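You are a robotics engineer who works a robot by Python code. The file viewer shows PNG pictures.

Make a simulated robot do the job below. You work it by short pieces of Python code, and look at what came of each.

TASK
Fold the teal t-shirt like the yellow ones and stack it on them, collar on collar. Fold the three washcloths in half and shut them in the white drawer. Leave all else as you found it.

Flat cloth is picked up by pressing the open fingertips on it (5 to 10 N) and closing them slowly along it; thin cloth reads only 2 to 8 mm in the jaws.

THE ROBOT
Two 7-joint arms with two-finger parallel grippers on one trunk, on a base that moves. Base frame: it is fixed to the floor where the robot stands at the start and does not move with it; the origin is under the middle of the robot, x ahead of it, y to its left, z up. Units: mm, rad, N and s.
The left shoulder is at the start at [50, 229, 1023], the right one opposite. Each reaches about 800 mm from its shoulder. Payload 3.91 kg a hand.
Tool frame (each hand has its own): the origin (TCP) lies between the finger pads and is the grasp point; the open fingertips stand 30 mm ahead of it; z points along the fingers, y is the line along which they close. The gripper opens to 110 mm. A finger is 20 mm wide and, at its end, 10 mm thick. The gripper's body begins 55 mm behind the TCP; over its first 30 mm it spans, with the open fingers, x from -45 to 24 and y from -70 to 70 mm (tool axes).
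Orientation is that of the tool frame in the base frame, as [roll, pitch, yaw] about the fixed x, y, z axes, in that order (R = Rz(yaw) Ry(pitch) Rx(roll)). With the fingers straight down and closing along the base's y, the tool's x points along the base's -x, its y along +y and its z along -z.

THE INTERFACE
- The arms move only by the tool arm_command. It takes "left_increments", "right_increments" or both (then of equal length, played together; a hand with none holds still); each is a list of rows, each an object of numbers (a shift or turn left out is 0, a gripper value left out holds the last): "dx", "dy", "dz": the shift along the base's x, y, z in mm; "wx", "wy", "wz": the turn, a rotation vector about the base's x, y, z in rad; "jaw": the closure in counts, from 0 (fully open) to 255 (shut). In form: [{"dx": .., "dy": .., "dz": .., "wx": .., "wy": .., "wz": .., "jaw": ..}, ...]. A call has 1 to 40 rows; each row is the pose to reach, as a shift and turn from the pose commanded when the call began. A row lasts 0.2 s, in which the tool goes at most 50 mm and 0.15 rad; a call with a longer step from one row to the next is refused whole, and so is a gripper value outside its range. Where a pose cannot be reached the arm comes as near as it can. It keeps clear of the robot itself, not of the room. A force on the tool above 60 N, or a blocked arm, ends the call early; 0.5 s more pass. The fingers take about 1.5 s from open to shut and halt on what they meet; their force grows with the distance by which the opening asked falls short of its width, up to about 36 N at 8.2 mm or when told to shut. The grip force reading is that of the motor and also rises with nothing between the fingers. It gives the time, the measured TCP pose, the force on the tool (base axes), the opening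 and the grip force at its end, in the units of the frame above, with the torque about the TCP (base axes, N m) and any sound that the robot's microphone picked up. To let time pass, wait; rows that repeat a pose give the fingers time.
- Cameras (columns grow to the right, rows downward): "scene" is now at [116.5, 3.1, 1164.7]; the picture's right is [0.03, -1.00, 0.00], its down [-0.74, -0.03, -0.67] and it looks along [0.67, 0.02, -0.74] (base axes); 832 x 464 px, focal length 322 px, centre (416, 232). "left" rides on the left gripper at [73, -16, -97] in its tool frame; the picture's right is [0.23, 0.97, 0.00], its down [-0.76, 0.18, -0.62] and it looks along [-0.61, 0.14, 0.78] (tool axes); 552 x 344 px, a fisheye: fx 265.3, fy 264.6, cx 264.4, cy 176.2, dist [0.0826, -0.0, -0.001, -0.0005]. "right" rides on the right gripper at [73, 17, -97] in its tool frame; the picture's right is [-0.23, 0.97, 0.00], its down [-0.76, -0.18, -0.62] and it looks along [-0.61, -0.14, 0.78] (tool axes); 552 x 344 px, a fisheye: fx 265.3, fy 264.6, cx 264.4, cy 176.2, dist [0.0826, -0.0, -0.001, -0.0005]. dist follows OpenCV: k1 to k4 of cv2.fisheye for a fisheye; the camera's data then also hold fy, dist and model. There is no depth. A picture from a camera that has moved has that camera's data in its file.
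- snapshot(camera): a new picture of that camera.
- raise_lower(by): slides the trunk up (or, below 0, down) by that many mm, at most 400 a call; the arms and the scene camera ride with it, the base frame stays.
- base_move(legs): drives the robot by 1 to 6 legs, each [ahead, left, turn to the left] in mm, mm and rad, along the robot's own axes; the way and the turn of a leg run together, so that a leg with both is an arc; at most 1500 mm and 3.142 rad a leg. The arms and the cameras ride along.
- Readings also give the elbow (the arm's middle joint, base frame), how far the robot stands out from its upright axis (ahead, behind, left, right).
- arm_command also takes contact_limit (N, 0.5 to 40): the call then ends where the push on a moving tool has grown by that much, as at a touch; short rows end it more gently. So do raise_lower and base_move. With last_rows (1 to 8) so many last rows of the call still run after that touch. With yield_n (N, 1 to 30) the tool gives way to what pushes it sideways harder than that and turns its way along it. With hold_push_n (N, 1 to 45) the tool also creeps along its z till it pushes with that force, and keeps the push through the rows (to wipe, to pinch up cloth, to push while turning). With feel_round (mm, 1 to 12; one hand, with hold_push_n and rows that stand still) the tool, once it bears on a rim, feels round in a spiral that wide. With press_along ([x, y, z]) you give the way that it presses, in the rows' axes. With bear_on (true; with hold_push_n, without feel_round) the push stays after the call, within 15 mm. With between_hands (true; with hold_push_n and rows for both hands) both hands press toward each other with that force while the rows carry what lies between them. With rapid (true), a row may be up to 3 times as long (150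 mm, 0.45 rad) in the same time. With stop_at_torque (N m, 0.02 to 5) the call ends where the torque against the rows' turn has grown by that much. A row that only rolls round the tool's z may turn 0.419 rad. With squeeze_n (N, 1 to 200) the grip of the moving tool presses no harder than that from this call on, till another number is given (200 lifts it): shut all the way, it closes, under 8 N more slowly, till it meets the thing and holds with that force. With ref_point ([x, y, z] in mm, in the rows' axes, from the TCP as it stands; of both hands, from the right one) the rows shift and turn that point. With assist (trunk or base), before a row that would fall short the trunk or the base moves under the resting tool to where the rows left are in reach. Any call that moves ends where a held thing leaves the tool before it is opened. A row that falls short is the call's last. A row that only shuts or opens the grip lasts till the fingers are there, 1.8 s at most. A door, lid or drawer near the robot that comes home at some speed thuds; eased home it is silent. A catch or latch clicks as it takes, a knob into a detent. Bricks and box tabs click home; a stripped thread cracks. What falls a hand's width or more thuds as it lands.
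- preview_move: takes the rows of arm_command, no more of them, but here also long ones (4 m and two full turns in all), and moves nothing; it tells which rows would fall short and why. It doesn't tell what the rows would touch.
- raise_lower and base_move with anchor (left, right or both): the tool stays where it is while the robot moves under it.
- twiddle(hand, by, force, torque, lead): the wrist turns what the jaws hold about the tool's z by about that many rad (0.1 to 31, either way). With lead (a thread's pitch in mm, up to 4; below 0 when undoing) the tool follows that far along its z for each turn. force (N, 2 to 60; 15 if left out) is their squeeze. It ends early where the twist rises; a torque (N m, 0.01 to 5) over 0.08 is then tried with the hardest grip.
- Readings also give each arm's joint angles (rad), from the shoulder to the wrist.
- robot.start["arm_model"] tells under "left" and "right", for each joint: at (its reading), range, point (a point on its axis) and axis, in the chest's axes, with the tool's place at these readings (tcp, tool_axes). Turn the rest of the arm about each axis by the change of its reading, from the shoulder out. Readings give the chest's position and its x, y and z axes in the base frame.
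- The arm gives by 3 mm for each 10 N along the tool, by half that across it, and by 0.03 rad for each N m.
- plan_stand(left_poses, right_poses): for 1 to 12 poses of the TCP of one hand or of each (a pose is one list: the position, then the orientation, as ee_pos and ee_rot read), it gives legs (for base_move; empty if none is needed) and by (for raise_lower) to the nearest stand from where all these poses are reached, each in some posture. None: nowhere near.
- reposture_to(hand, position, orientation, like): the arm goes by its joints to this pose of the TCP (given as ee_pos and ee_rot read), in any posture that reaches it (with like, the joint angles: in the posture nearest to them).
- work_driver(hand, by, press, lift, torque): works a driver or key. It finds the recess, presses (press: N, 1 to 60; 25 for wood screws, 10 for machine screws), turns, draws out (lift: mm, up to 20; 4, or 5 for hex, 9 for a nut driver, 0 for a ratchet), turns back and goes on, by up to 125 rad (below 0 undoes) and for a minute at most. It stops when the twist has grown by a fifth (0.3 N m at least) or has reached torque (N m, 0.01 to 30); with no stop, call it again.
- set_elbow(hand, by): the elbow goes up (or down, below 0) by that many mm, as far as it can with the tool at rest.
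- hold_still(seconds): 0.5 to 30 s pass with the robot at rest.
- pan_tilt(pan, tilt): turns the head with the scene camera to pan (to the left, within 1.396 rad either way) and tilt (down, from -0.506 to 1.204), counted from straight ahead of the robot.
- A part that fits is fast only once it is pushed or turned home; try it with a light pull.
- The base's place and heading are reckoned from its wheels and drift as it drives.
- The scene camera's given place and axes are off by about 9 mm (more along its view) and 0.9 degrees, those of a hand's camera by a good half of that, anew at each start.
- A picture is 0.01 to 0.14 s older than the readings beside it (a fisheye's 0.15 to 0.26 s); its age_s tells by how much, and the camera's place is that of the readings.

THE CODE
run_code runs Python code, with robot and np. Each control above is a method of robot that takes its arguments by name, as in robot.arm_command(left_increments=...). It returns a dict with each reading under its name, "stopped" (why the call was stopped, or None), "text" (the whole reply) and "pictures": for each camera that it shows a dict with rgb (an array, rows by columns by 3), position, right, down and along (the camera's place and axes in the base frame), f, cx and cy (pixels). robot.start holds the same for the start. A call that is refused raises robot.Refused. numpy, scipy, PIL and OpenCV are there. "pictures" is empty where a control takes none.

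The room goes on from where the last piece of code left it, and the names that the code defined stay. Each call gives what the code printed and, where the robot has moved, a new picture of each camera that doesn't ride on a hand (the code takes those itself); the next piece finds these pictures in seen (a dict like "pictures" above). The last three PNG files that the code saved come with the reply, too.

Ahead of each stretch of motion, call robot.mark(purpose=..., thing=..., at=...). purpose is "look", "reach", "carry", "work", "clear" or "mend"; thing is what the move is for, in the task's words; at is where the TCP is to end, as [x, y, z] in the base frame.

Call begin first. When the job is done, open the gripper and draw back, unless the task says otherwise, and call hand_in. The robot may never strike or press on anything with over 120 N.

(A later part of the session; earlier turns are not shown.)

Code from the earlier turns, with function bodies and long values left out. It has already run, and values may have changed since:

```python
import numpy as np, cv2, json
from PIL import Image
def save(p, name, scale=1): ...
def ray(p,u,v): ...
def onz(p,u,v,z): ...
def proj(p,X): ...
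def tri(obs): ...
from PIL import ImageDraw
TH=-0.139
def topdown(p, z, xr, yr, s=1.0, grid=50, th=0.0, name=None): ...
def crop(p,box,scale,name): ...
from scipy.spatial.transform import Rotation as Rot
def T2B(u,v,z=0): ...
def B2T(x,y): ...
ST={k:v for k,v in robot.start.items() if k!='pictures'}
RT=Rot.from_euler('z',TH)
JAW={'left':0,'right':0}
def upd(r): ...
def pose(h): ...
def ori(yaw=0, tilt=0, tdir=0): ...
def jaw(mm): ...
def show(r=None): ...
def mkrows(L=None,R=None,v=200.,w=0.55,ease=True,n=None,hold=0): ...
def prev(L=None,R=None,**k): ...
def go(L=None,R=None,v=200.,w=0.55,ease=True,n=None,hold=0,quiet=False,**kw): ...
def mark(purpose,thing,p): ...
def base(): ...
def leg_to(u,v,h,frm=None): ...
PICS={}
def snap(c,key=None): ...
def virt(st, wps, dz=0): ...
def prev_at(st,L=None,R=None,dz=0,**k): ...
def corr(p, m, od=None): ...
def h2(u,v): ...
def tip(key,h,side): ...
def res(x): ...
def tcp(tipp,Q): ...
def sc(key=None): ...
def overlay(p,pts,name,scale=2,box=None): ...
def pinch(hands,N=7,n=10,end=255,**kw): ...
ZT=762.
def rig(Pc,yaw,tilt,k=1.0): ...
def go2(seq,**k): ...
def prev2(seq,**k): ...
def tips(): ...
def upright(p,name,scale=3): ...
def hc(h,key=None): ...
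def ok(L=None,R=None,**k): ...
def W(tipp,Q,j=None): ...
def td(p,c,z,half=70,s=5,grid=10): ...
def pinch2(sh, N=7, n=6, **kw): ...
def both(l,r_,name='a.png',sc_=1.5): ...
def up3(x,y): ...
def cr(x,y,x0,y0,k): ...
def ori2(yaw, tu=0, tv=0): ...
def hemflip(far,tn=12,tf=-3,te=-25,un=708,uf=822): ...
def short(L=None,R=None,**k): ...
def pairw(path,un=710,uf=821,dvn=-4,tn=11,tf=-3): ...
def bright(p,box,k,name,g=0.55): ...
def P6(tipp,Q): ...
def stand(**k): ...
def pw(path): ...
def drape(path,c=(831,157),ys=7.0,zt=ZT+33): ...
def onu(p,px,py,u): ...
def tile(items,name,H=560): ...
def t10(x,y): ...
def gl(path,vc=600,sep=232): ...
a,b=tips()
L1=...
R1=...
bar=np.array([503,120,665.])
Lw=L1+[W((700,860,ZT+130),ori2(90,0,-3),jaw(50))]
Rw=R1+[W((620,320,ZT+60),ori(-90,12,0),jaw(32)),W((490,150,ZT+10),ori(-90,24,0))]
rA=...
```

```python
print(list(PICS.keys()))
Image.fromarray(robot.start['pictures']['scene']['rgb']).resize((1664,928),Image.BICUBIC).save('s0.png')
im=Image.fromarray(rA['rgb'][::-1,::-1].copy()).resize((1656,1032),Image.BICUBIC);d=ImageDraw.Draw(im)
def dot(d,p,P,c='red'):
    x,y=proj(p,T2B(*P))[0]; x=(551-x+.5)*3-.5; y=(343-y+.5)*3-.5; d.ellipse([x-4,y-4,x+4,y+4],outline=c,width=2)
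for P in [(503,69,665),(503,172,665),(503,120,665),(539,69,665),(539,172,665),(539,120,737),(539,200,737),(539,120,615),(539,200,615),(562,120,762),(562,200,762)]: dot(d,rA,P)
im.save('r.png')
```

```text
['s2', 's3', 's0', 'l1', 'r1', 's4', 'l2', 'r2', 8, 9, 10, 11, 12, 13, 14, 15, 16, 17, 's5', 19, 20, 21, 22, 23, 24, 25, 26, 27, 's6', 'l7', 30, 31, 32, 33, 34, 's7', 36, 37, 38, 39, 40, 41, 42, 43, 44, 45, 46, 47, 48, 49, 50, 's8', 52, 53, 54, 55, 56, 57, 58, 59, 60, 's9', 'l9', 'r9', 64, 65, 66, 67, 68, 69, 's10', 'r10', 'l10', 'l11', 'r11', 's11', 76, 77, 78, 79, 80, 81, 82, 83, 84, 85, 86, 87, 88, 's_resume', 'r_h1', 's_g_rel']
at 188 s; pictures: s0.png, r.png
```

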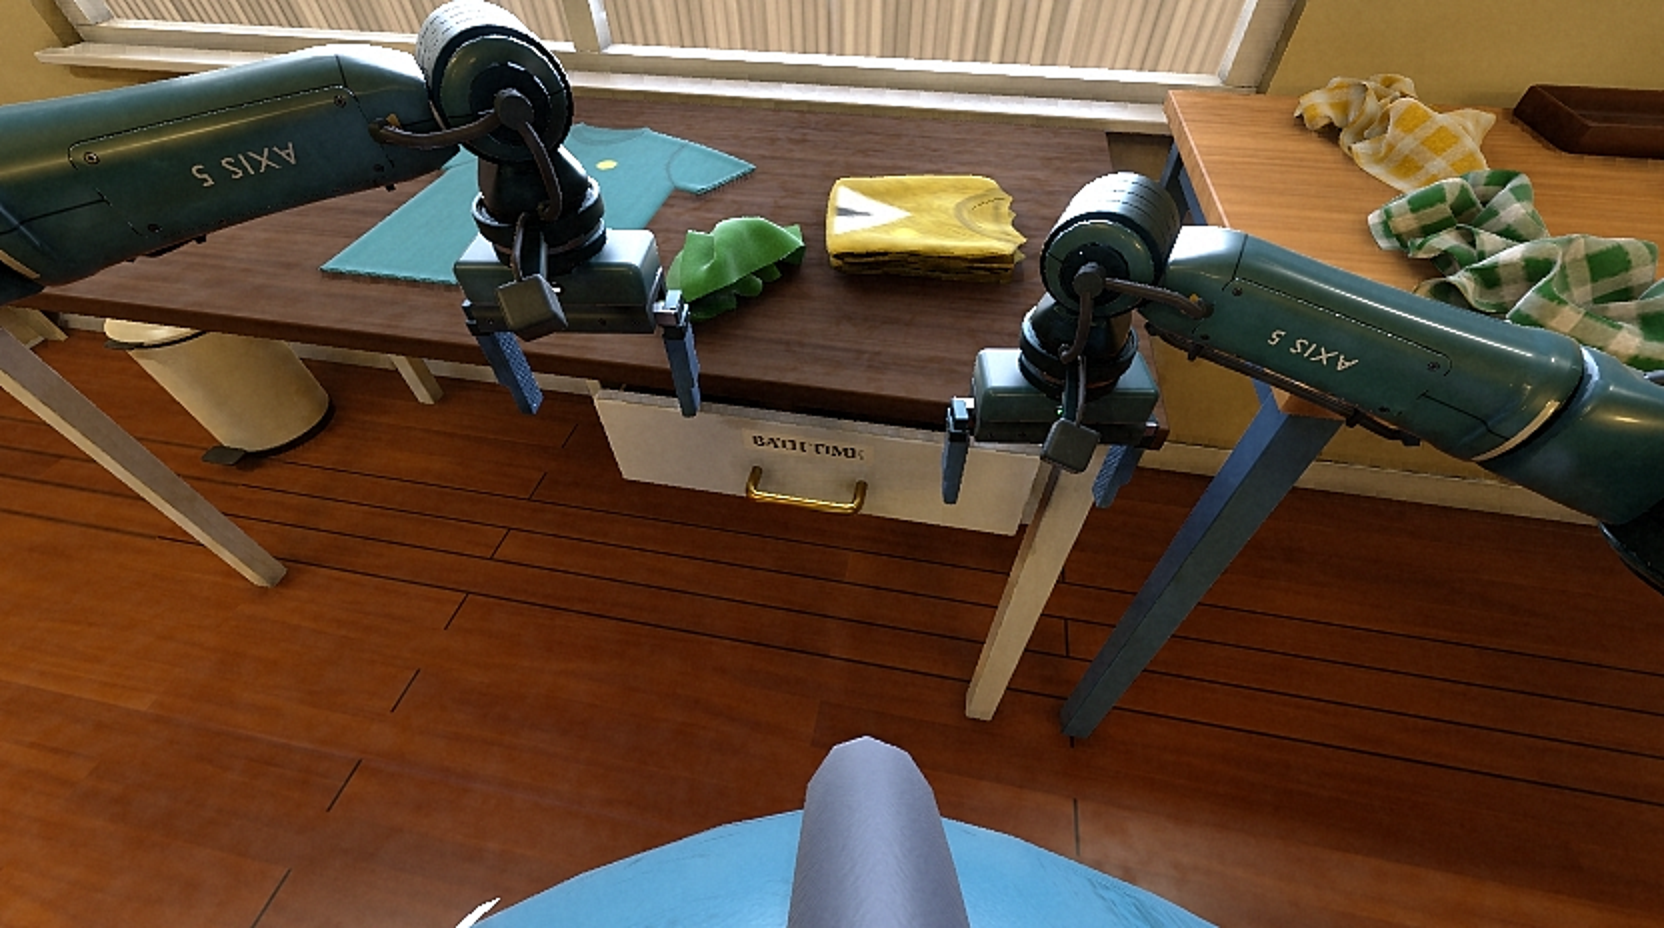

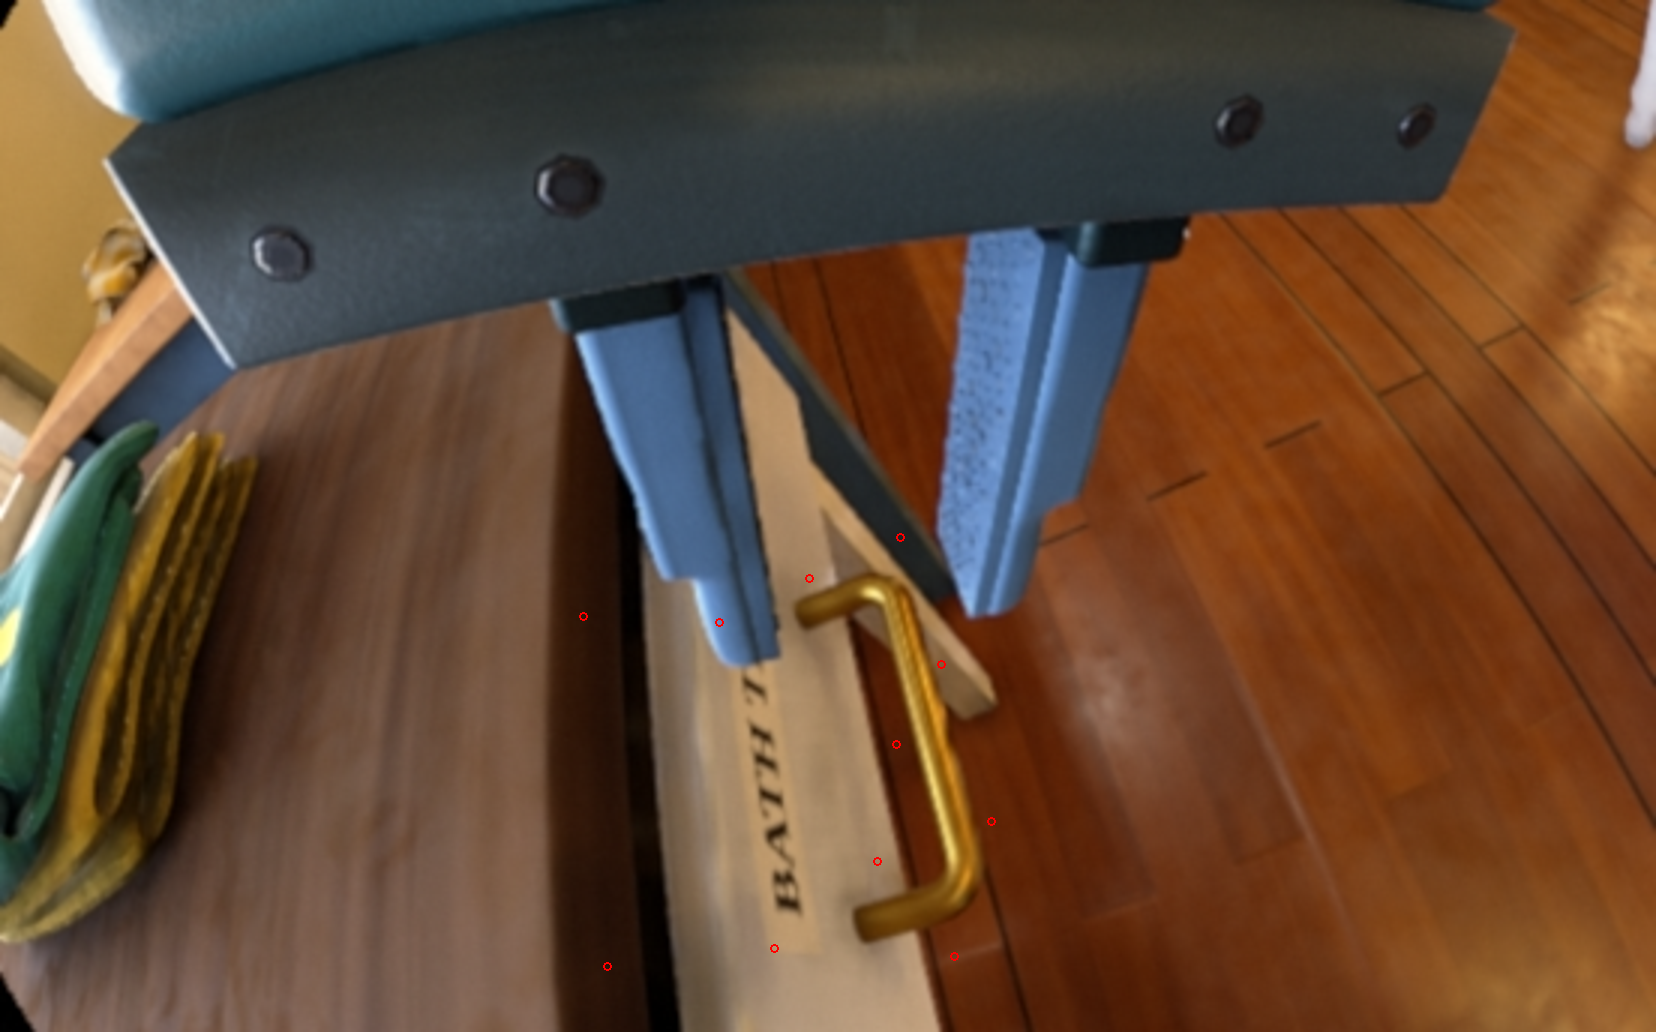

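```python
ptsA={'pf':(803,612),'pn':(862,924),'cf':(886,583),'cn':(966,888)}
for k,xy in ptsA.items():
    X=onz(rA,*up3(*xy),665); print(k,B2T(X[0],X[1]))
bar=np.array([511,137,665.]); QH=ori(-90,24,0); dz=QH.apply([0,0,1])
w=[W(bar-40*dz,QH,jaw(32))]
print(short(None,w+[W(bar+14*dz,QH),W(bar+14*dz-[320,0,0],QH)]))
mark('reach','white drawer handle',tcp(bar+14*dz,QH))
go(None,w,v=120)
rB=hc('right','r_h2'); upright(rB,'r.png',3)
```

```text
pf [544.3  81. ]
pn [548.3 188.3]
cf [512.6  83.9]
cn [515.6 187.4]
19: right: row 5, 6, 7, 8, 9, 10, 11, 12, 13, 14, 15, 16, 17, 18, 19 (row 5: joint 3, 5 at its end; short by 35.0 mm and 0.0 rad
t=189.2 stopped=None
 left p=[700.  861.5 921.4] z=[-0.01 -0.05 -1.  ] F=[ 0.1 -0.3 -0.4] open=49.2 grip=0.0 q=[ 1.68  1.09 -1.84  2.04 -1.57  1.35 -0.63]
 right p=[482.6 136.8 729.2] z=[ 0.41 -0.   -0.91] F=[ 0.1 -0.1  0. ] open=31.6 grip=0.0 q=[ 1.48  1.98 -2.56  2.05 -2.77  0.3  -0.69]
 base [305.  606.7] h=-0.002 chest z=1154 out=[450.0, 300.0, 560.0, 580.0]
 right joints allow a turn about the tool's z of: [3.84, -2.443]
 stops so far: 1
at 189 s; pictures: scene, r.png
```

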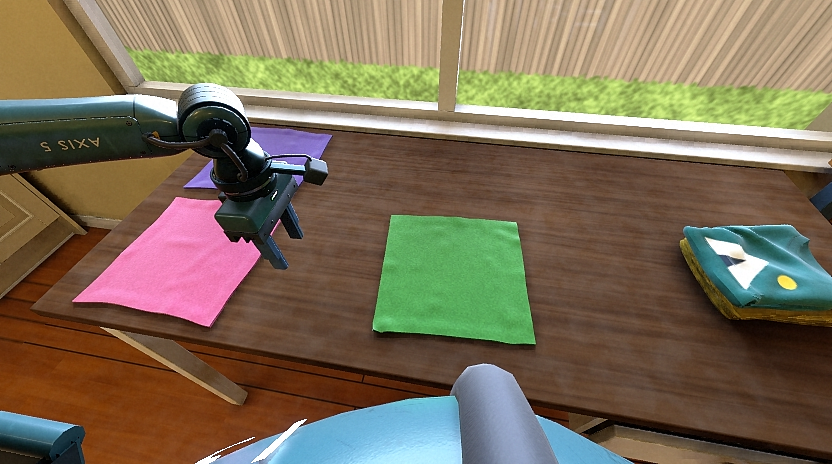

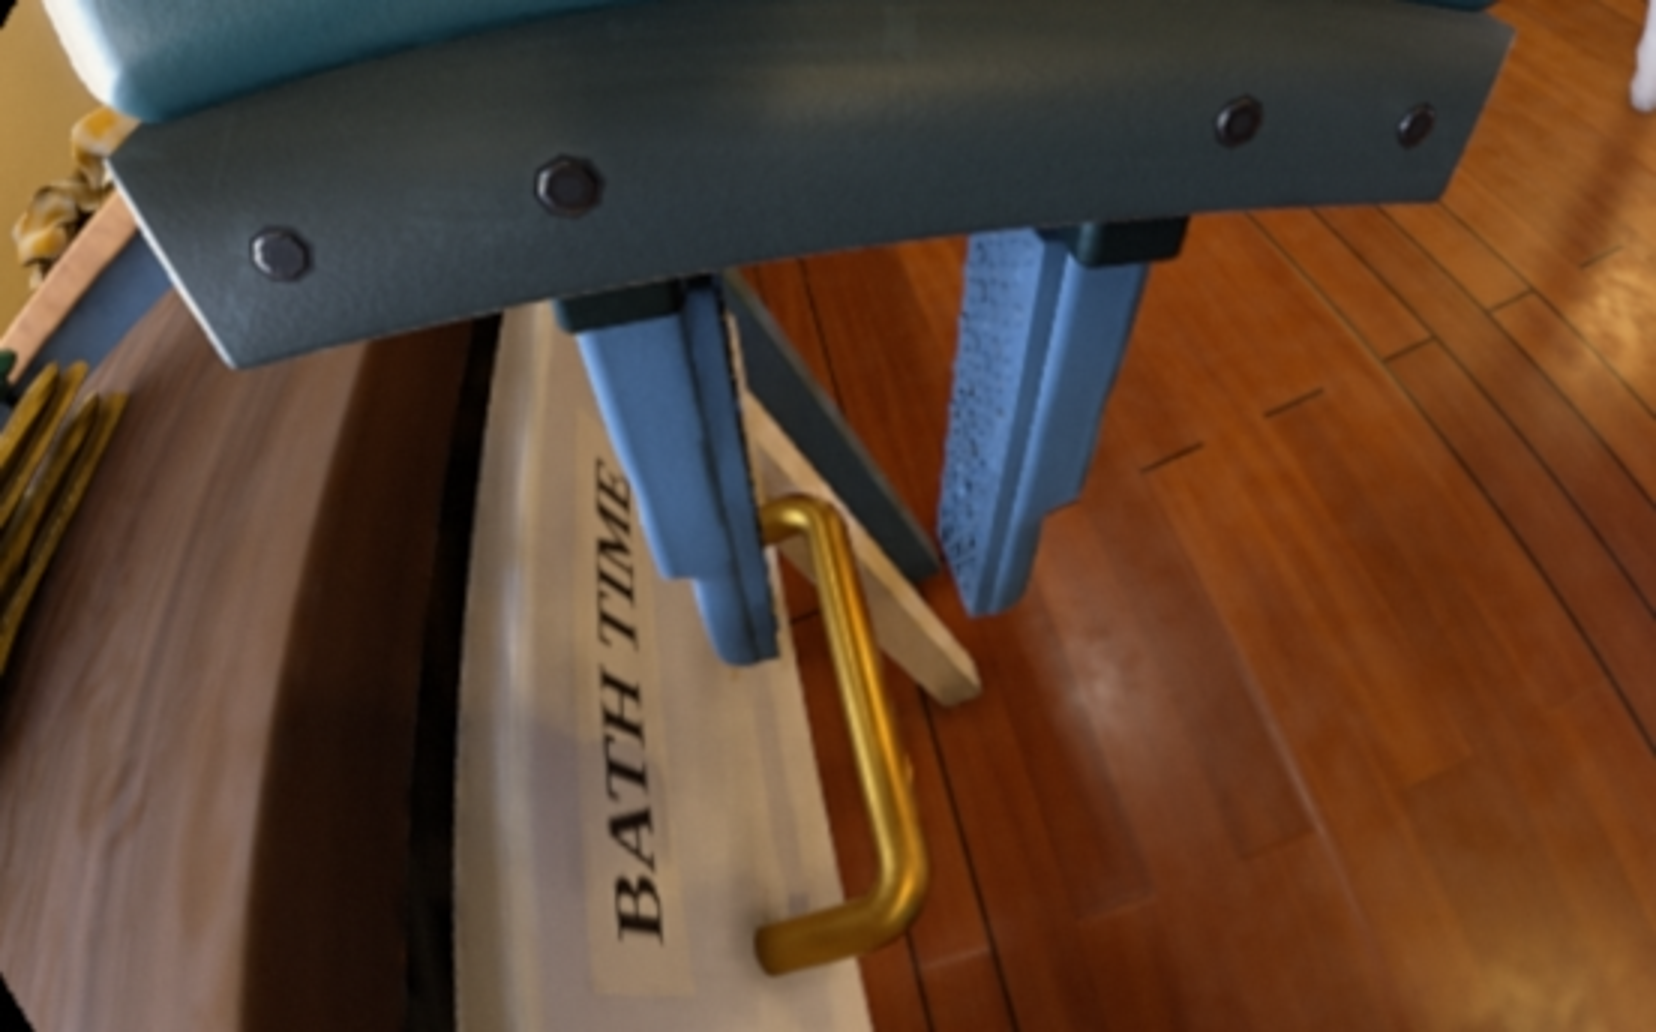

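```python
ptsB={'pn':(766,952),'cf':(815,510),'cn':(903,905)}
for k,xy in ptsB.items():
    X,e=tri([(rA,*up3(*ptsA[k])),(rB,*up3(*xy))]); print(k,B2T(X[0],X[1]),X[2],e)
    X=onz(rB,*up3(*xy),665); print('   z665',B2T(X[0],X[1]))
print(RT.inv().apply(ST['right_elbow']) if 'right_elbow' in ST else [k for k in ST])
bar=np.array([513,135,665.])
for t1,t2 in ((24,24),(22,15),(30,30),(30,15),(18,18),(35,20)):
    Q1=ori(-90,t1,0);Q2=ori(-90,t2,0)
    w=[W(bar+14*Q1.apply([0,0,1]),Q1),W(bar+14*Q2.apply([0,0,1])-[320,0,0],Q2)]
    print(t1,t2,short(None,w,v=120))
print(robot.preview_move(**mkrows(None,[W(bar+14*dz,QH)]))['text'])
```

```text
pn [551.2 186.5] 658.1729911450817 [0.6, 0.6]
   z665 [547.5 187. ]
cf [515.9  75.6] 651.832212389529 [0.0, 0.0]
   z665 [511.7  86.2]
cn [516.  186.4] 663.4201754504138 [0.8, 0.8]
   z665 [515.6 185.8]
[ 238.4   86.9 1147.8]
24 24 18: right: row 2, 3, 4, 5, 6, 7, 8, 9, 10, 11, 12, 13, 14, 15, 16, 17, 18 (row 2: joint 3, 5 at its end; short by 24.0 mm and 0.0 rad
22 15 18: right: row 2, 3, 4, 5, 6, 7, 8, 9, 10, 11, 12, 13, 14, 15, 16, 17, 18 (row 2: joint 3, 5 at its end; short by 22.0 mm and 0.0 rad
30 30 18: right: row 1, 2, 3, 4, 5, 6, 7, 8, 9, 10, 11, 12, 13, 14, 15, 16, 17, 18 (row 1: joint 3, 5 at its end; short by 5.0 mm and 0.0 rad
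30 15 18: right: row 1, 2, 3, 4, 5, 6, 7, 8, 9, 10, 11, 12, 13, 14, 15, 16, 17, 18 (row 1: joint 3, 5 at its end; short by 5.0 mm and 0.0 rad
18 18 18: right: row 2, 3, 4, 5, 6, 7, 8, 9, 10, 11, 12, 13, 14, 15, 16, 17, 18 (row 2: joint 3, 5 at its end; short by 17.0 mm and 0.017 rad
35 20 18: right: row 1, 2, 3, 4, 5, 6, 7, 8, 9, 10, 11, 12, 13, 14, 15, 16, 17, 18 (row 1: joint 3, 5 at its end; short by 6.0 mm and 0.017 rad
right hand would fall short: row 1, 2, 3, 4 (row 1: joint 3, 5 at its end (1 is at the shoulder); short by 5.0 mm and 0.0 rad; another posture of the arm reaches the last pose; with assist the robot looks for a place from which the rows are in reach)
at 189 s; pictures: scene
```

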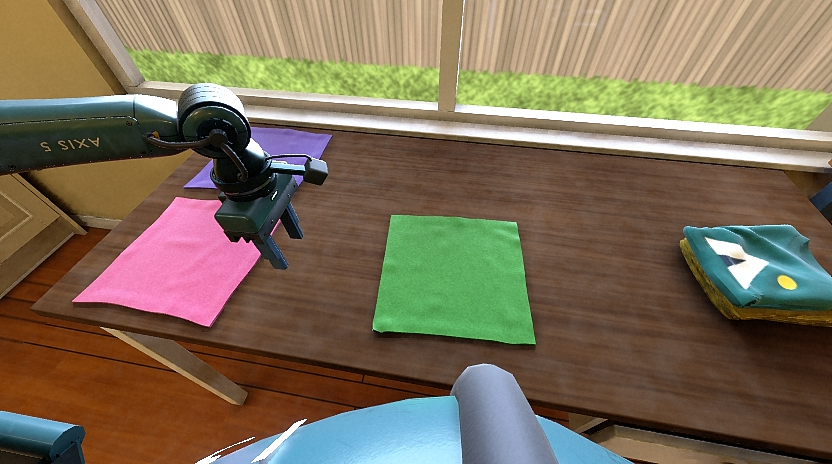

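```python
from scipy.optimize import least_squares
AM=robot.start['arm_model']
print([k for k in ST])
def fk(h,q):
    m=AM[h];R=np.eye(3);t=np.zeros(3);el=None
    for i in range(7):
        ax=np.array(m['axis'][i]);pt=np.array(m['point'][i])
        if i==3: el=R@pt+t
        Ri=Rot.from_rotvec(ax/np.linalg.norm(ax)*(q[i]-m['at'][i])).as_matrix()
        t=t+R@(pt-Ri@pt);R=R@Ri
    return R@np.array(m['tcp'])+t,R@np.array(m['tool_axes']).T,el
def chest(st=None,z=None):
    b=base() if st is None else st
    return np.array([b[0],b[1],ST['chest position'][2] if z is None else z]),Rot.from_euler('z',b[2])
c,Rc=chest(); P,R,el=fk('right',ST['right_joint angles']); print(Rc.apply(P)+c,Rc.apply(el)+c,pose('right')[0],RT.inv().apply(ST['chest position']))
def ik(h,p,Q,q0,st=None,z=None,fix=None):
    c,Rc=chest(st,z); pl=Rc.inv().apply(np.array(p)-c); Ql=(Rc.inv()*Q)
    def f(q):
        P,R,el=fk(h,q); e=np.r_[P-pl,200*(Rot.from_matrix(R)*Ql.inv()).as_rotvec()]
        return np.r_[e,(100*(q[fix[0]]-fix[1]) if fix else 0),0.05*(q-q0)]
    s=least_squares(f,np.array(q0,float)); P,R,el=fk(h,s.x)
    return s.x,Rc.apply(el)+c,np.linalg.norm(s.fun[:7])
bar=np.array([515,134,660.])
q=np.array(ST['right_joint angles'])
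for name,p_,Q_ in (('now',*pose('right')),('grasp',tcp(bar+14*dz,QH),QH),('pull',tcp(bar+14*dz-[320,0,0],QH),QH)):
    print(name); qq=q.copy()
    for j3 in np.arange(-2.6,0.1,0.3):
        qq,el,e=ik('right',p_,Q_,qq,fix=(2,j3)); print('  ',np.array2string(qq,precision=2),el.round(),round(e,1))
```

```text
['stopped', 'text', 'time', 'left_ee_pos', 'left_ee_rot', 'left_wrist_force', 'left_ft_torque', 'left_opening', 'left_grasp_force', 'left_joint angles', 'left_elbow', 'right_ee_pos', 'right_ee_rot', 'right_wrist_force', 'right_ft_torque', 'right_opening', 'right_grasp_force', 'right_joint angles', 'right_elbow', 'trunk travel left (down, up)', 'robot x, y, heading', 'stands out', 'chest position', 'chest axes', 'head pan, tilt', 'arm_model', 'taken', "left joints allow a turn about the tool's z of", "right joints allow a turn about the tool's z of", 'stopped in row 9 (right hand)', 'left_mean force', 'right_mean force', 'stops so far', 'right hand out of reach, approached as far as the arm can']
[485.3 139.2 729.5] [ 240.9   88.6 1147.9] [482.6 136.8 729.2] [ 301.8  605.1 1154.5]
now
   [ 1.61  2.07 -2.6   2.05 -2.53  0.35 -1.01] [ 214.  101. 1132.] 0.0
   [ 1.07  1.83 -2.3   2.05 -3.36  0.28  0.04] [ 291.   74. 1174.] 0.0
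   [ 0.7   1.77 -2.    2.05 -3.62  0.31  0.38] [ 319.   70. 1183.] 0.0
   [ 0.35  1.75 -1.7   2.05 -3.76  0.35  0.57] [ 339.   69. 1188.] 0.0
   [ 0.    1.75 -1.4   2.05 -3.85  0.39  0.71] [ 357.   69. 1192.] 0.0
   [-0.35  1.78 -1.1   2.05 -3.93  0.44  0.84] [ 378.   70. 1195.] 0.0
   [-0.73  1.84 -0.8   2.05 -4.01  0.52  1.01] [ 411.   75. 1197.] 0.0
   [-1.37  2.22 -0.51  2.04 -4.07  0.9   1.45] [ 534.  125. 1173.] 1.7
   [-1.38  2.14 -0.43  2.03 -4.01  0.86  1.32] [ 515.  112. 1167.] 27.5
   [-1.4   1.94 -0.27  2.01 -3.9   0.78  1.05] [ 464.   87. 1154.] 51.5
grasp
   [ 1.27  1.55 -2.6   1.85 -3.71  0.34  0.56] [ 363.   68. 1134.] 0.0
   [ 0.97  1.56 -2.3   1.85 -3.7   0.34  0.54] [ 362.   68. 1133.] 0.0
   [ 0.67  1.56 -2.    1.85 -3.7   0.34  0.53] [ 361.   68. 1133.] 0.0
   [ 0.38  1.56 -1.7   1.85 -3.69  0.33  0.53] [ 360.   68. 1133.] 0.0
   [ 0.08  1.56 -1.4   1.85 -3.69  0.33  0.52] [ 359.   68. 1132.] 0.0
   [-0.22  1.56 -1.1   1.85 -3.68  0.33  0.51] [ 358.   68. 1132.] 0.0
   [-0.52  1.56 -0.8   1.85 -3.68  0.33  0.5 ] [ 357.   68. 1132.] 0.0
   [-0.81  1.55 -0.5   1.85 -3.66  0.33  0.48] [ 355.   68. 1131.] 0.0
   [-1.09  1.53 -0.2   1.85 -3.62  0.31  0.41] [ 348.   68. 1130.] 0.0
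   [-1.48  1.64  0.1   1.85 -3.79  0.37  0.69] [ 379.   68. 1137.] 0.0
pull
   [ 1.69  2.88 -2.6   1.56 -4.12 -0.54 -0.25] [  62.  289. 1101.] 0.0
   [ 1.89  3.12 -2.3   1.56 -4.58 -0.85 -0.08] [  65.  358. 1043.] 0.0
   [ 2.12  3.27 -2.    1.56 -4.86 -1.13 -0.08] [ 95. 401. 985.] 0.0
   [ 2.37  3.34 -1.7   1.56 -5.09 -1.38 -0.15] [141. 421. 933.] 0.0
   [ 2.61  3.34 -1.4   1.56 -5.32 -1.59 -0.27] [196. 419. 891.] 0.0
   [ 2.85  3.26 -1.1   1.56 -5.6  -1.78 -0.44] [257. 397. 860.] 0.0
   [ 3.08  3.1  -0.8   1.56 -5.95 -1.93 -0.7 ] [321. 349. 847.] 0.0
   [ 3.27  2.84 -0.5   1.56 -6.4  -1.96 -1.05] [375. 277. 861.] 0.0
   [ 3.4   2.52 -0.2   1.56 -6.87 -1.84 -1.4 ] [400. 195. 908.] 0.0
   [ 3.42  2.22  0.1   1.56 -7.21 -1.63 -1.63] [388. 133. 966.] 0.0
at 189 s; pictures: none, as the robot has not moved
```

```python
def ikz(h,p,Q,q0,ez,st=None,z=None):
    c,Rc=chest(st,z); pl=Rc.inv().apply(np.array(p)-c); Ql=(Rc.inv()*Q)
    def f(q):
        P,R,el=fk(h,q); e=np.r_[P-pl,200*(Rot.from_matrix(R)*Ql.inv()).as_rotvec()]
        return np.r_[e,el[2]+c[2]-ez,0.05*(q-q0)]
    s=least_squares(f,np.array(q0,float)); P,R,el=fk(h,s.x)
    return s.x,Rc.apply(el)+c,np.linalg.norm(s.fun[:7])
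print(np.array(AM['right']['range']).T)
q=np.array(ST['right_joint angles'])
qs={}
qq=q.copy()
for ez in np.arange(1140,840,-30):
    qq,el,e=ikz('right',*pose('right'),qq,ez); qs[ez]=qq; print('  ',np.array2string(qq,precision=2),el.round(),round(e,1))
for ez in (1080,1020,960):
    qq=qs[ez].copy(); print(ez)
    for k,d in enumerate([0,80,160,240,320]):
        qq,el,e=ikz('right',tcp(bar+14*dz-[d,0,0],QH),QH,qq,ez-60); print('  ',d,np.array2string(qq,precision=2),el.round(),round(e,1))
```

```text
[[-1.2 -0.4 -2.6  0.  -2.9 -2.  -3. ]
 [ 3.   2.6  2.6  2.5  2.9  2.   3. ]]
   [ 1.55  2.03 -2.58  2.05 -2.62  0.32 -0.88] [ 225.   96. 1140.] 0.0
   [ 1.73  2.19 -2.62  2.05 -2.36  0.44 -1.28] [ 188.  119. 1110.] 0.0
   [ 1.86  2.33 -2.62  2.05 -2.25  0.56 -1.51] [ 162.  145. 1080.] 0.0
   [ 1.96  2.45 -2.59  2.05 -2.21  0.68 -1.67] [ 145.  173. 1050.] 0.0
   [ 2.06  2.58 -2.55  2.05 -2.2   0.8  -1.8 ] [ 136.  202. 1020.] 0.0
   [ 2.15  2.69 -2.51  2.05 -2.21  0.92 -1.92] [134. 233. 990.] 0.0
   [ 2.25  2.81 -2.45  2.05 -2.24  1.05 -2.03] [140. 266. 960.] 0.0
   [ 2.37  2.93 -2.37  2.05 -2.28  1.18 -2.15] [154. 300. 930.] 0.0
   [ 2.5   3.06 -2.27  2.05 -2.35  1.32 -2.29] [181. 337. 900.] 0.0
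   [ 2.69  3.2  -2.12  2.05 -2.46  1.48 -2.47] [230. 379. 870.] 0.0
1080
   0 [ 2.16  2.36 -2.82  1.85 -2.28  0.59 -1.61] [ 185.  154. 1020.] 0.0
   80 [ 2.03  2.65 -2.64  1.88 -2.11  0.62 -2.03] [ 121.  223. 1020.] 0.0
   160 [ 1.98  2.92 -2.48  1.85 -1.9   0.71 -2.5 ] [  86.  297. 1020.] 0.0
   240 [ 1.98  3.1  -2.32  1.74 -1.71  0.83 -2.89] [  76.  352. 1020.] 0.0
   320 [ 1.98  3.19 -2.18  1.57 -1.56  0.96 -3.21] [  74.  378. 1020.] 0.0
1020
   0 [ 2.31  2.65 -2.66  1.85 -2.27  0.84 -1.93] [167. 224. 960.] 0.0
   80 [ 2.22  2.92 -2.46  1.88 -2.16  0.91 -2.3 ] [126. 298. 960.] 0.0
   160 [ 2.21  3.15 -2.25  1.85 -2.03  1.01 -2.66] [113. 364. 960.] 0.0
   240 [ 2.22  3.28 -2.04  1.74 -1.91  1.13 -2.98] [114. 402. 960.] 0.0
   320 [ 2.23  3.32 -1.86  1.57 -1.82  1.25 -3.25] [115. 413. 960.] 0.0
960
   0 [ 2.52  2.95 -2.45  1.85 -2.37  1.11 -2.24] [191. 307. 900.] 0.0
   80 [ 2.49  3.18 -2.2   1.88 -2.3   1.21 -2.56] [176. 373. 900.] 0.0
   160 [ 2.52  3.32 -1.93  1.85 -2.22  1.33 -2.87] [181. 416. 900.] 0.0
   240 [ 2.54  3.37 -1.69  1.74 -2.15  1.44 -3.13] [184. 430. 900.] 0.0
   320 [ 2.55  3.35 -1.47  1.57 -2.12  1.54 -3.37] [182. 422. 900.] 0.0
at 189 s; pictures: none, as the robot has not moved
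```

```python
p0,Q0=pose('right')
for st,dzz in [((305,607,0),-60),((305,607,0),-130),((250,607,0),0),((250,607,0),-60),((200,607,0),0),((200,607,0),-60),((200,607,0),-130),((200,607,-0.25),0),((220,607,-0.25),0)]:
    for t2 in (24,12):
        Q2=ori(-90,t2,0)
        w=[(p0,Q0),W(bar+14*dz,QH),W(bar+14*Q2.apply([0,0,1])-[320,0,0],Q2)]
        print(st,dzz,t2,short(None,virt(st,w,dzz),v=100)[:170])
```

```text
(305, 607, 0) -60 24 25: right: row 18, 19, 20, 21, 22, 23, 24, 25 (row 18: joint 3, 5 at its end; short by 9.0 mm and 0.0 rad
(305, 607, 0) -60 12 24: right: row 20, 21, 22, 23, 24 (row 20: joint 3, 5 at its end; short by 11.0 mm and 0.0 rad
(305, 607, 0) -130 24 28: right: row 26, 27, 28 (row 26: joint 2, 3, 5 at its end; short by 7.0 mm and 0.0 rad
(305, 607, 0) -130 12 28: right: row 28 (row 28: joint 3, 5 at its end; short by 7.0 mm and 0.0 rad
(250, 607, 0) 0 24 24: right: row 6, 7, 8, 9, 10, 11, 12, 13, 14, 15, 16, 17, 18, 19, 20, 21, 22, 23, 24 (row 6: joint 3, 5 at its end; short by 27.0 mm and 0.0 rad
(250, 607, 0) 0 12 24: right: row 6, 7, 8, 9, 10, 11, 12, 13, 14, 15, 16, 17, 18, 19, 20, 21, 22, 23, 24 (row 6: joint 3, 5 at its end; short by 27.0 mm and 0.0 rad
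(250, 607, 0) -60 24 26: right: row 22, 23, 24, 25, 26 (row 22: joint 3, 5 at its end; short by 32.0 mm and 0.0 rad
(250, 607, 0) -60 12 25: right: row 23, 24, 25 (row 23: joint 3, 5 at its end; short by 20.0 mm and 0.0 rad
(200, 607, 0) 0 24 OK
(200, 607, 0) 0 12 27: right: row 19 (row 19: joint 5 at its end; short by 9.0 mm and 0.0 rad
(200, 607, 0) -60 24 28: right: row 25, 26, 27, 28 (row 25: joint 3, 5 at its end; short by 22.0 mm and 0.0 rad
(200, 607, 0) -60 12 27: right: row 27 (row 27: joint 3, 5 at its end; short by 9.0 mm and 0.0 rad
(200, 607, 0) -130 24 OK
(200, 607, 0) -130 12 OK
(200, 607, -0.25) 0 24 33: right: row 30 (row 30: joint 1 at its end; short by 10.0 mm and 0.0 rad
(200, 607, -0.25) 0 12 33: right: row 31, 32, 33 (row 31: joint 3, 5 at its end; short by 13.0 mm and 0.0 rad
(220, 607, -0.25) 0 24 32: right: row 29 (row 29: joint 1, 5 at its end; short by 31.0 mm and 0.0 rad
(220, 607, -0.25) 0 12 32: right: row 30, 31, 32 (row 30: joint 3, 5 at its end; short by 38.0 mm and 0.0 rad
at 189 s; pictures: scene
```

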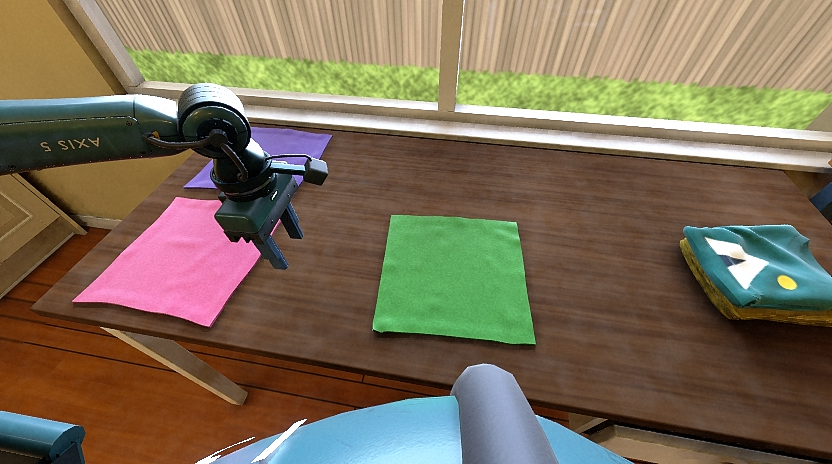

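```python
mark('reach','white drawer handle',tcp(bar+14*dz,QH))
r=upd(robot.base_move(legs=[leg_to(195,607,0)],anchor='right')); show(r)
rC=hc('right','r_h3'); upright(rC,'r.png',3)
for t2 in (24,18,12):
    Q2=ori(-90,t2,0)
    print(t2,short(None,[W(bar+14*dz,QH),W(bar+14*Q2.apply([0,0,1])-[320,0,0],Q2)],v=100)[:200])
```

```text
t=192.2 stopped=None
 left p=[584.2 860.8 921.3] z=[-0.01 -0.05 -1.  ] F=[ 0.5 -0.3 -0.3] open=49.2 grip=0.0 q=[ 1.68  1.09 -1.84  2.04 -1.57  1.35 -0.63]
 right p=[475.9 135.4 729.2] z=[ 0.41  0.   -0.91] F=[0. 0. 0.] open=31.6 grip=0.0 q=[ 1.54  1.64 -2.5   1.92 -2.57  0.37 -0.59]
 base [183.9 606.7] h=-0.001 chest z=1155 out=[450.0, 300.0, 560.0, 600.0]
 stops so far: 1
24 OK
18 OK
12 22: right: row 16 (row 16: joint 1, 5 at its end; short by 20.0 mm and 0.017 rad
at 192 s; pictures: scene, r.png
```

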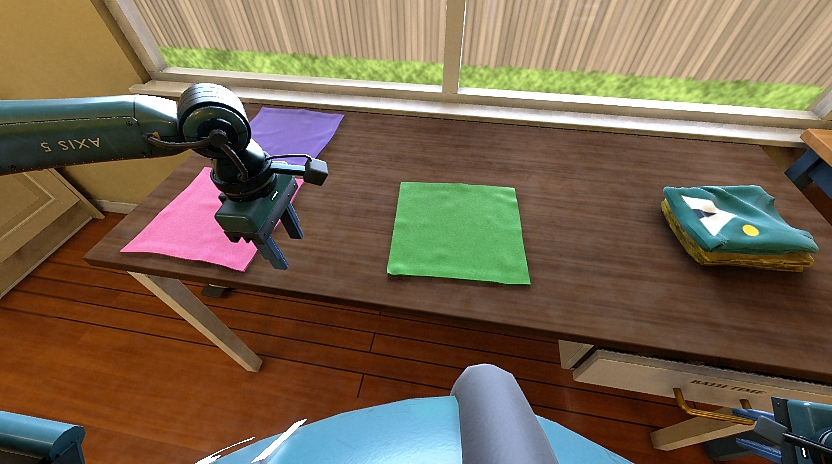

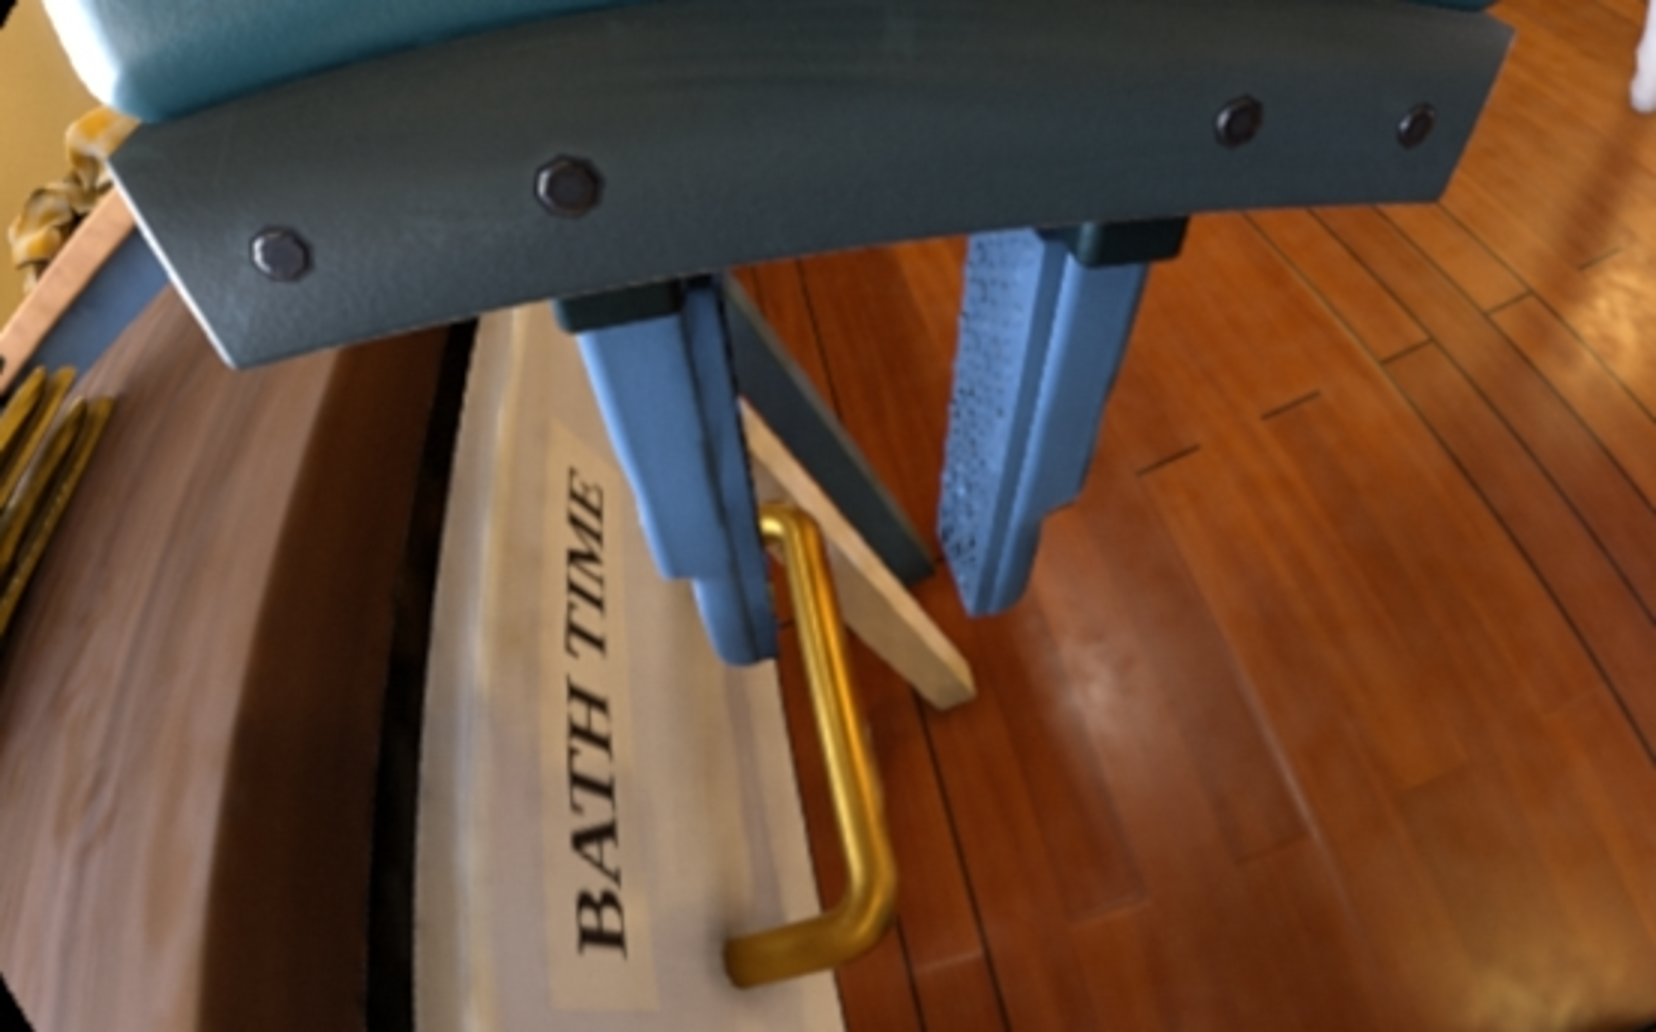

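```python
for k,xy in {'pn':(735,963),'cf':(789,518),'cn':(872,912)}.items():
    X=onz(rC,*up3(*xy),660); print(k,B2T(X[0],X[1]))
    X=onz(rB,*up3(*ptsB[k]),660); print('   B',B2T(X[0],X[1]))
# scene cam check of z
p=sc('s_h'); crop(p,(640,350,832,464),7,'a.png')
```

```text
pn [551.1 185.6]
   B [550.2 186.2]
cf [514.   79.9]
   B [513.3  82.2]
cn [517.  183.3]
   B [517.3 185. ]
at 192 s; pictures: a.png
```

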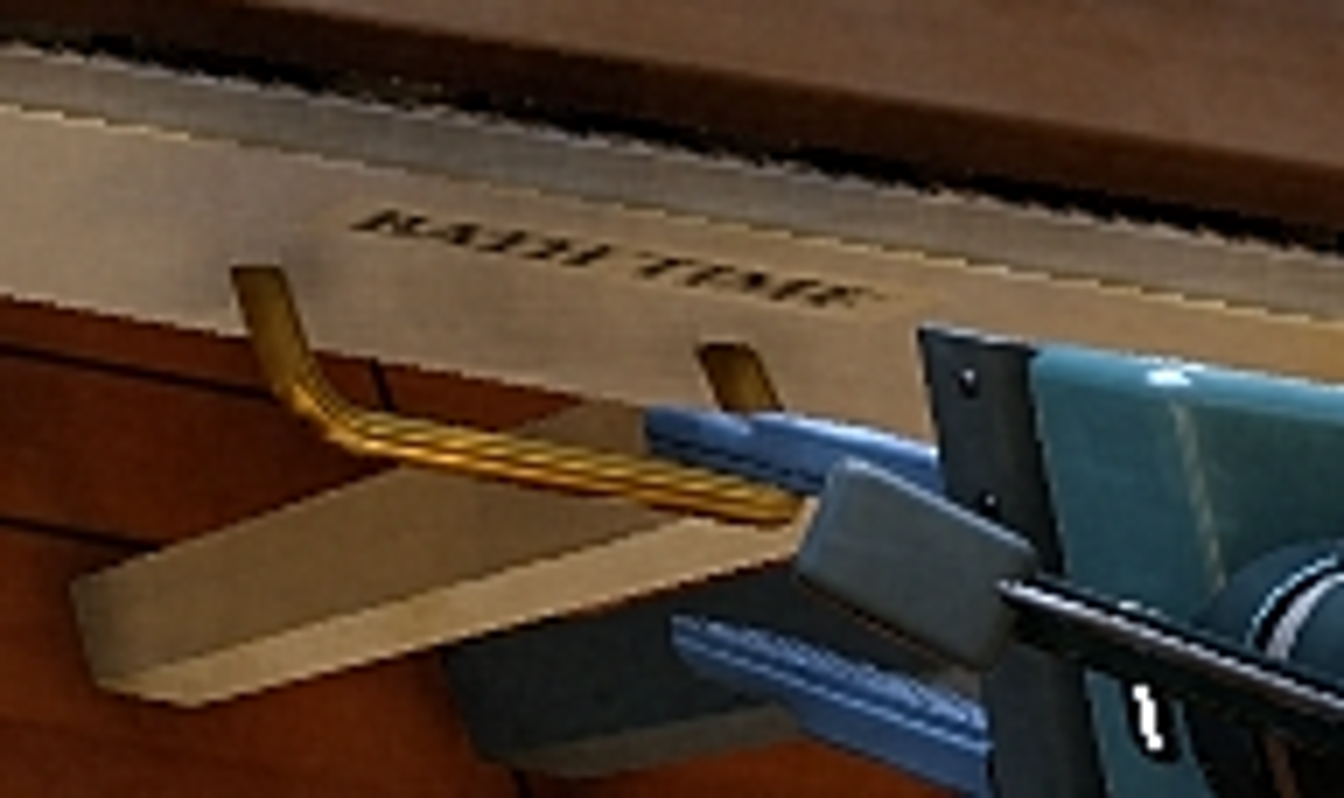

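```python
bar=np.array([514.5,133,660.]); QH=ori(-91.8,24,-1.8); dz=QH.apply([0,0,1])
w=[W(bar-15*dz,QH,jaw(30)),W(bar+15*dz,QH,jaw(29))]
if ok(None,w+[W(bar+15*dz+[-320,10,0],QH)],v=100):
    mark('reach','white drawer handle',w[-1][0])
    r=go(None,w,v=70)
    if not r['stopped'] and np.linalg.norm(ST['right_wrist_force'])<4:
        r=upd(robot.arm_command(right_increments=[{'jaw':255}],squeeze_n=30)); JAW['right']=255; show(r)
    rD=hc('right'); upright(rD,'r.png',2)
```

```text
t=194.1 stopped=None
 left p=[583.9 860.9 921.5] z=[-0.01 -0.05 -1.  ] F=[ 0.1 -0.2 -0.4] open=49.2 grip=0.1 q=[ 1.68  1.09 -1.84  2.04 -1.57  1.36 -0.63]
 right p=[508.3 133.2 673.7] z=[ 0.41 -0.01 -0.91] F=[ 0.1 -0.2  0. ] open=28.4 grip=0.0 q=[ 1.09  1.38 -2.17  1.69 -2.85  0.29 -0.14]
 base [183.8 606.7] h=-0.001 chest z=1154 out=[450.0, 300.0, 560.0, 590.0]
 right joints allow a turn about the tool's z of: [5.411, -2.793]
 stops so far: 1
t=195.2 stopped=None
 left p=[583.8 860.6 921.5] z=[-0.01 -0.05 -1.  ] F=[ 0.1 -0.2 -0.3] open=49.2 grip=0.1 q=[ 1.68  1.09 -1.84  2.04 -1.57  1.36 -0.63]
 right p=[506.8 133.5 673. ] z=[ 0.4  -0.01 -0.92] F=[-1.8 -0.7 -0.2] open=11.8 grip=29.3 q=[ 1.09  1.38 -2.17  1.69 -2.85  0.29 -0.15]
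 base [183.8 606.7] h=-0.001 chest z=1154 out=[450.0, 300.0, 560.0, 590.0]
 right joints allow a turn about the tool's z of: [5.411, -2.793]
 stops so far: 1
at 195 s; pictures: scene, r.png
```

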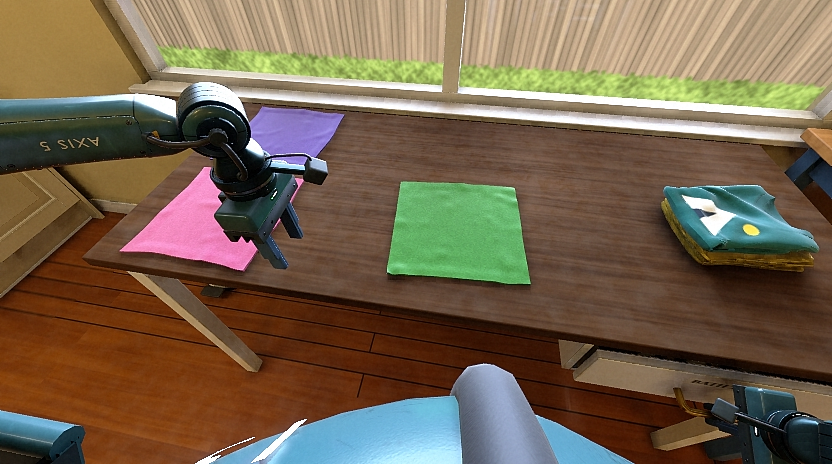

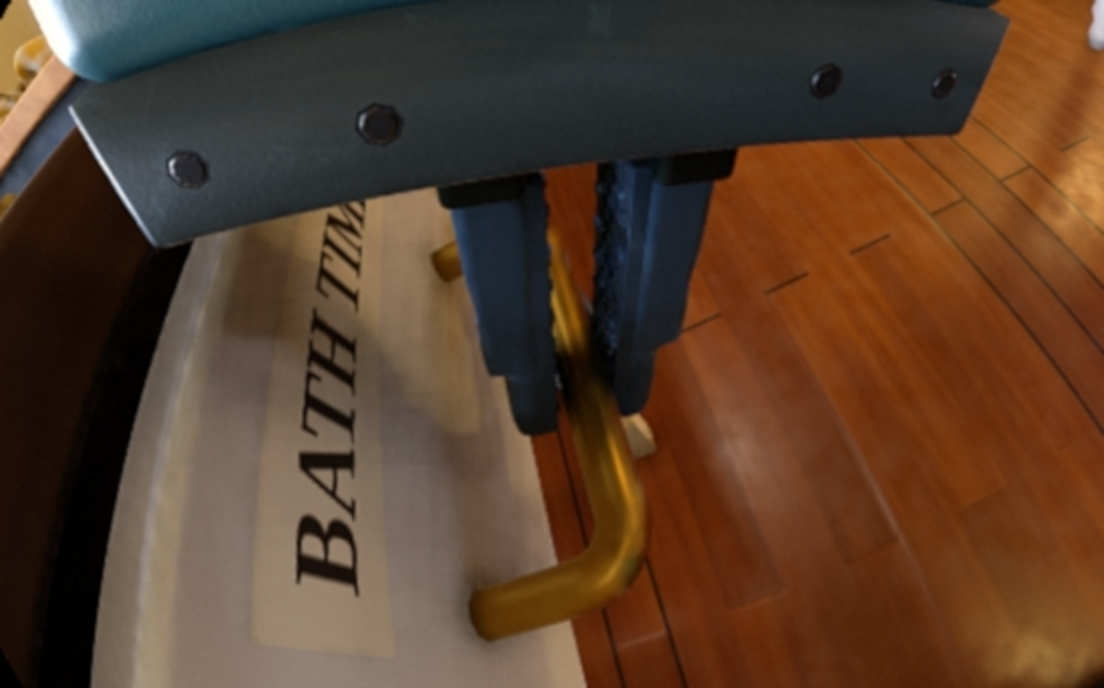

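```python
pg,Qg=pose('right'); P_SHUT=pg.copy()
pd=np.array([-1,0.031,0])
print(short(None,[(pg+180*pd,Qg)],v=90), short(None,[(pg+320*pd,Qg)],v=90))
mark('work','white drawer',pg+300*pd)
if ok(None,[(pg+180*pd,Qg)],v=90):
    r=go(None,[(pg+180*pd,Qg)],v=90,yield_n=8)
    rD=hc('right'); upright(rD,'r.png',2)
    p=sc('s_h2'); crop(p,(520,300,832,464),5,'a.png')
```

```text
OK OK
t=197.3 stopped=stopped in row 9 (right hand): the force on the tool passed its limit at 80 N (the readings are from after the stop); the commanded pose is now the measured one
 left p=[582.4 863.  921.4] z=[-0.01 -0.05 -1.  ] F=[ 0.  -0.1 -0.1] open=49.2 grip=0.1 q=[ 1.68  1.09 -1.84  2.04 -1.57  1.36 -0.63]
 right p=[436.7 143.6 670.1] z=[ 0.51  0.02 -0.86] F=[-10.7   0.4  -0.1] open=11.8 grip=29.0 q=[-0.91  1.19 -0.05  1.8  -2.87  0.27 -0.62]
 base [186.9 605.1] h=0.007 chest z=1153 out=[450.0, 300.0, 560.0, 580.0]
 right joints allow a turn about the tool's z of: [5.061, -2.269]
 heard: thud
 stops so far: 2, the hardest at 80 N
 stopped in row 9 (right hand): the force on the tool passed its limit at 80 N (the readings are from after the stop); the commanded pose is now the measured one
at 197 s; hardest force stop 80 N; pictures: scene, r.png, a.png
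```

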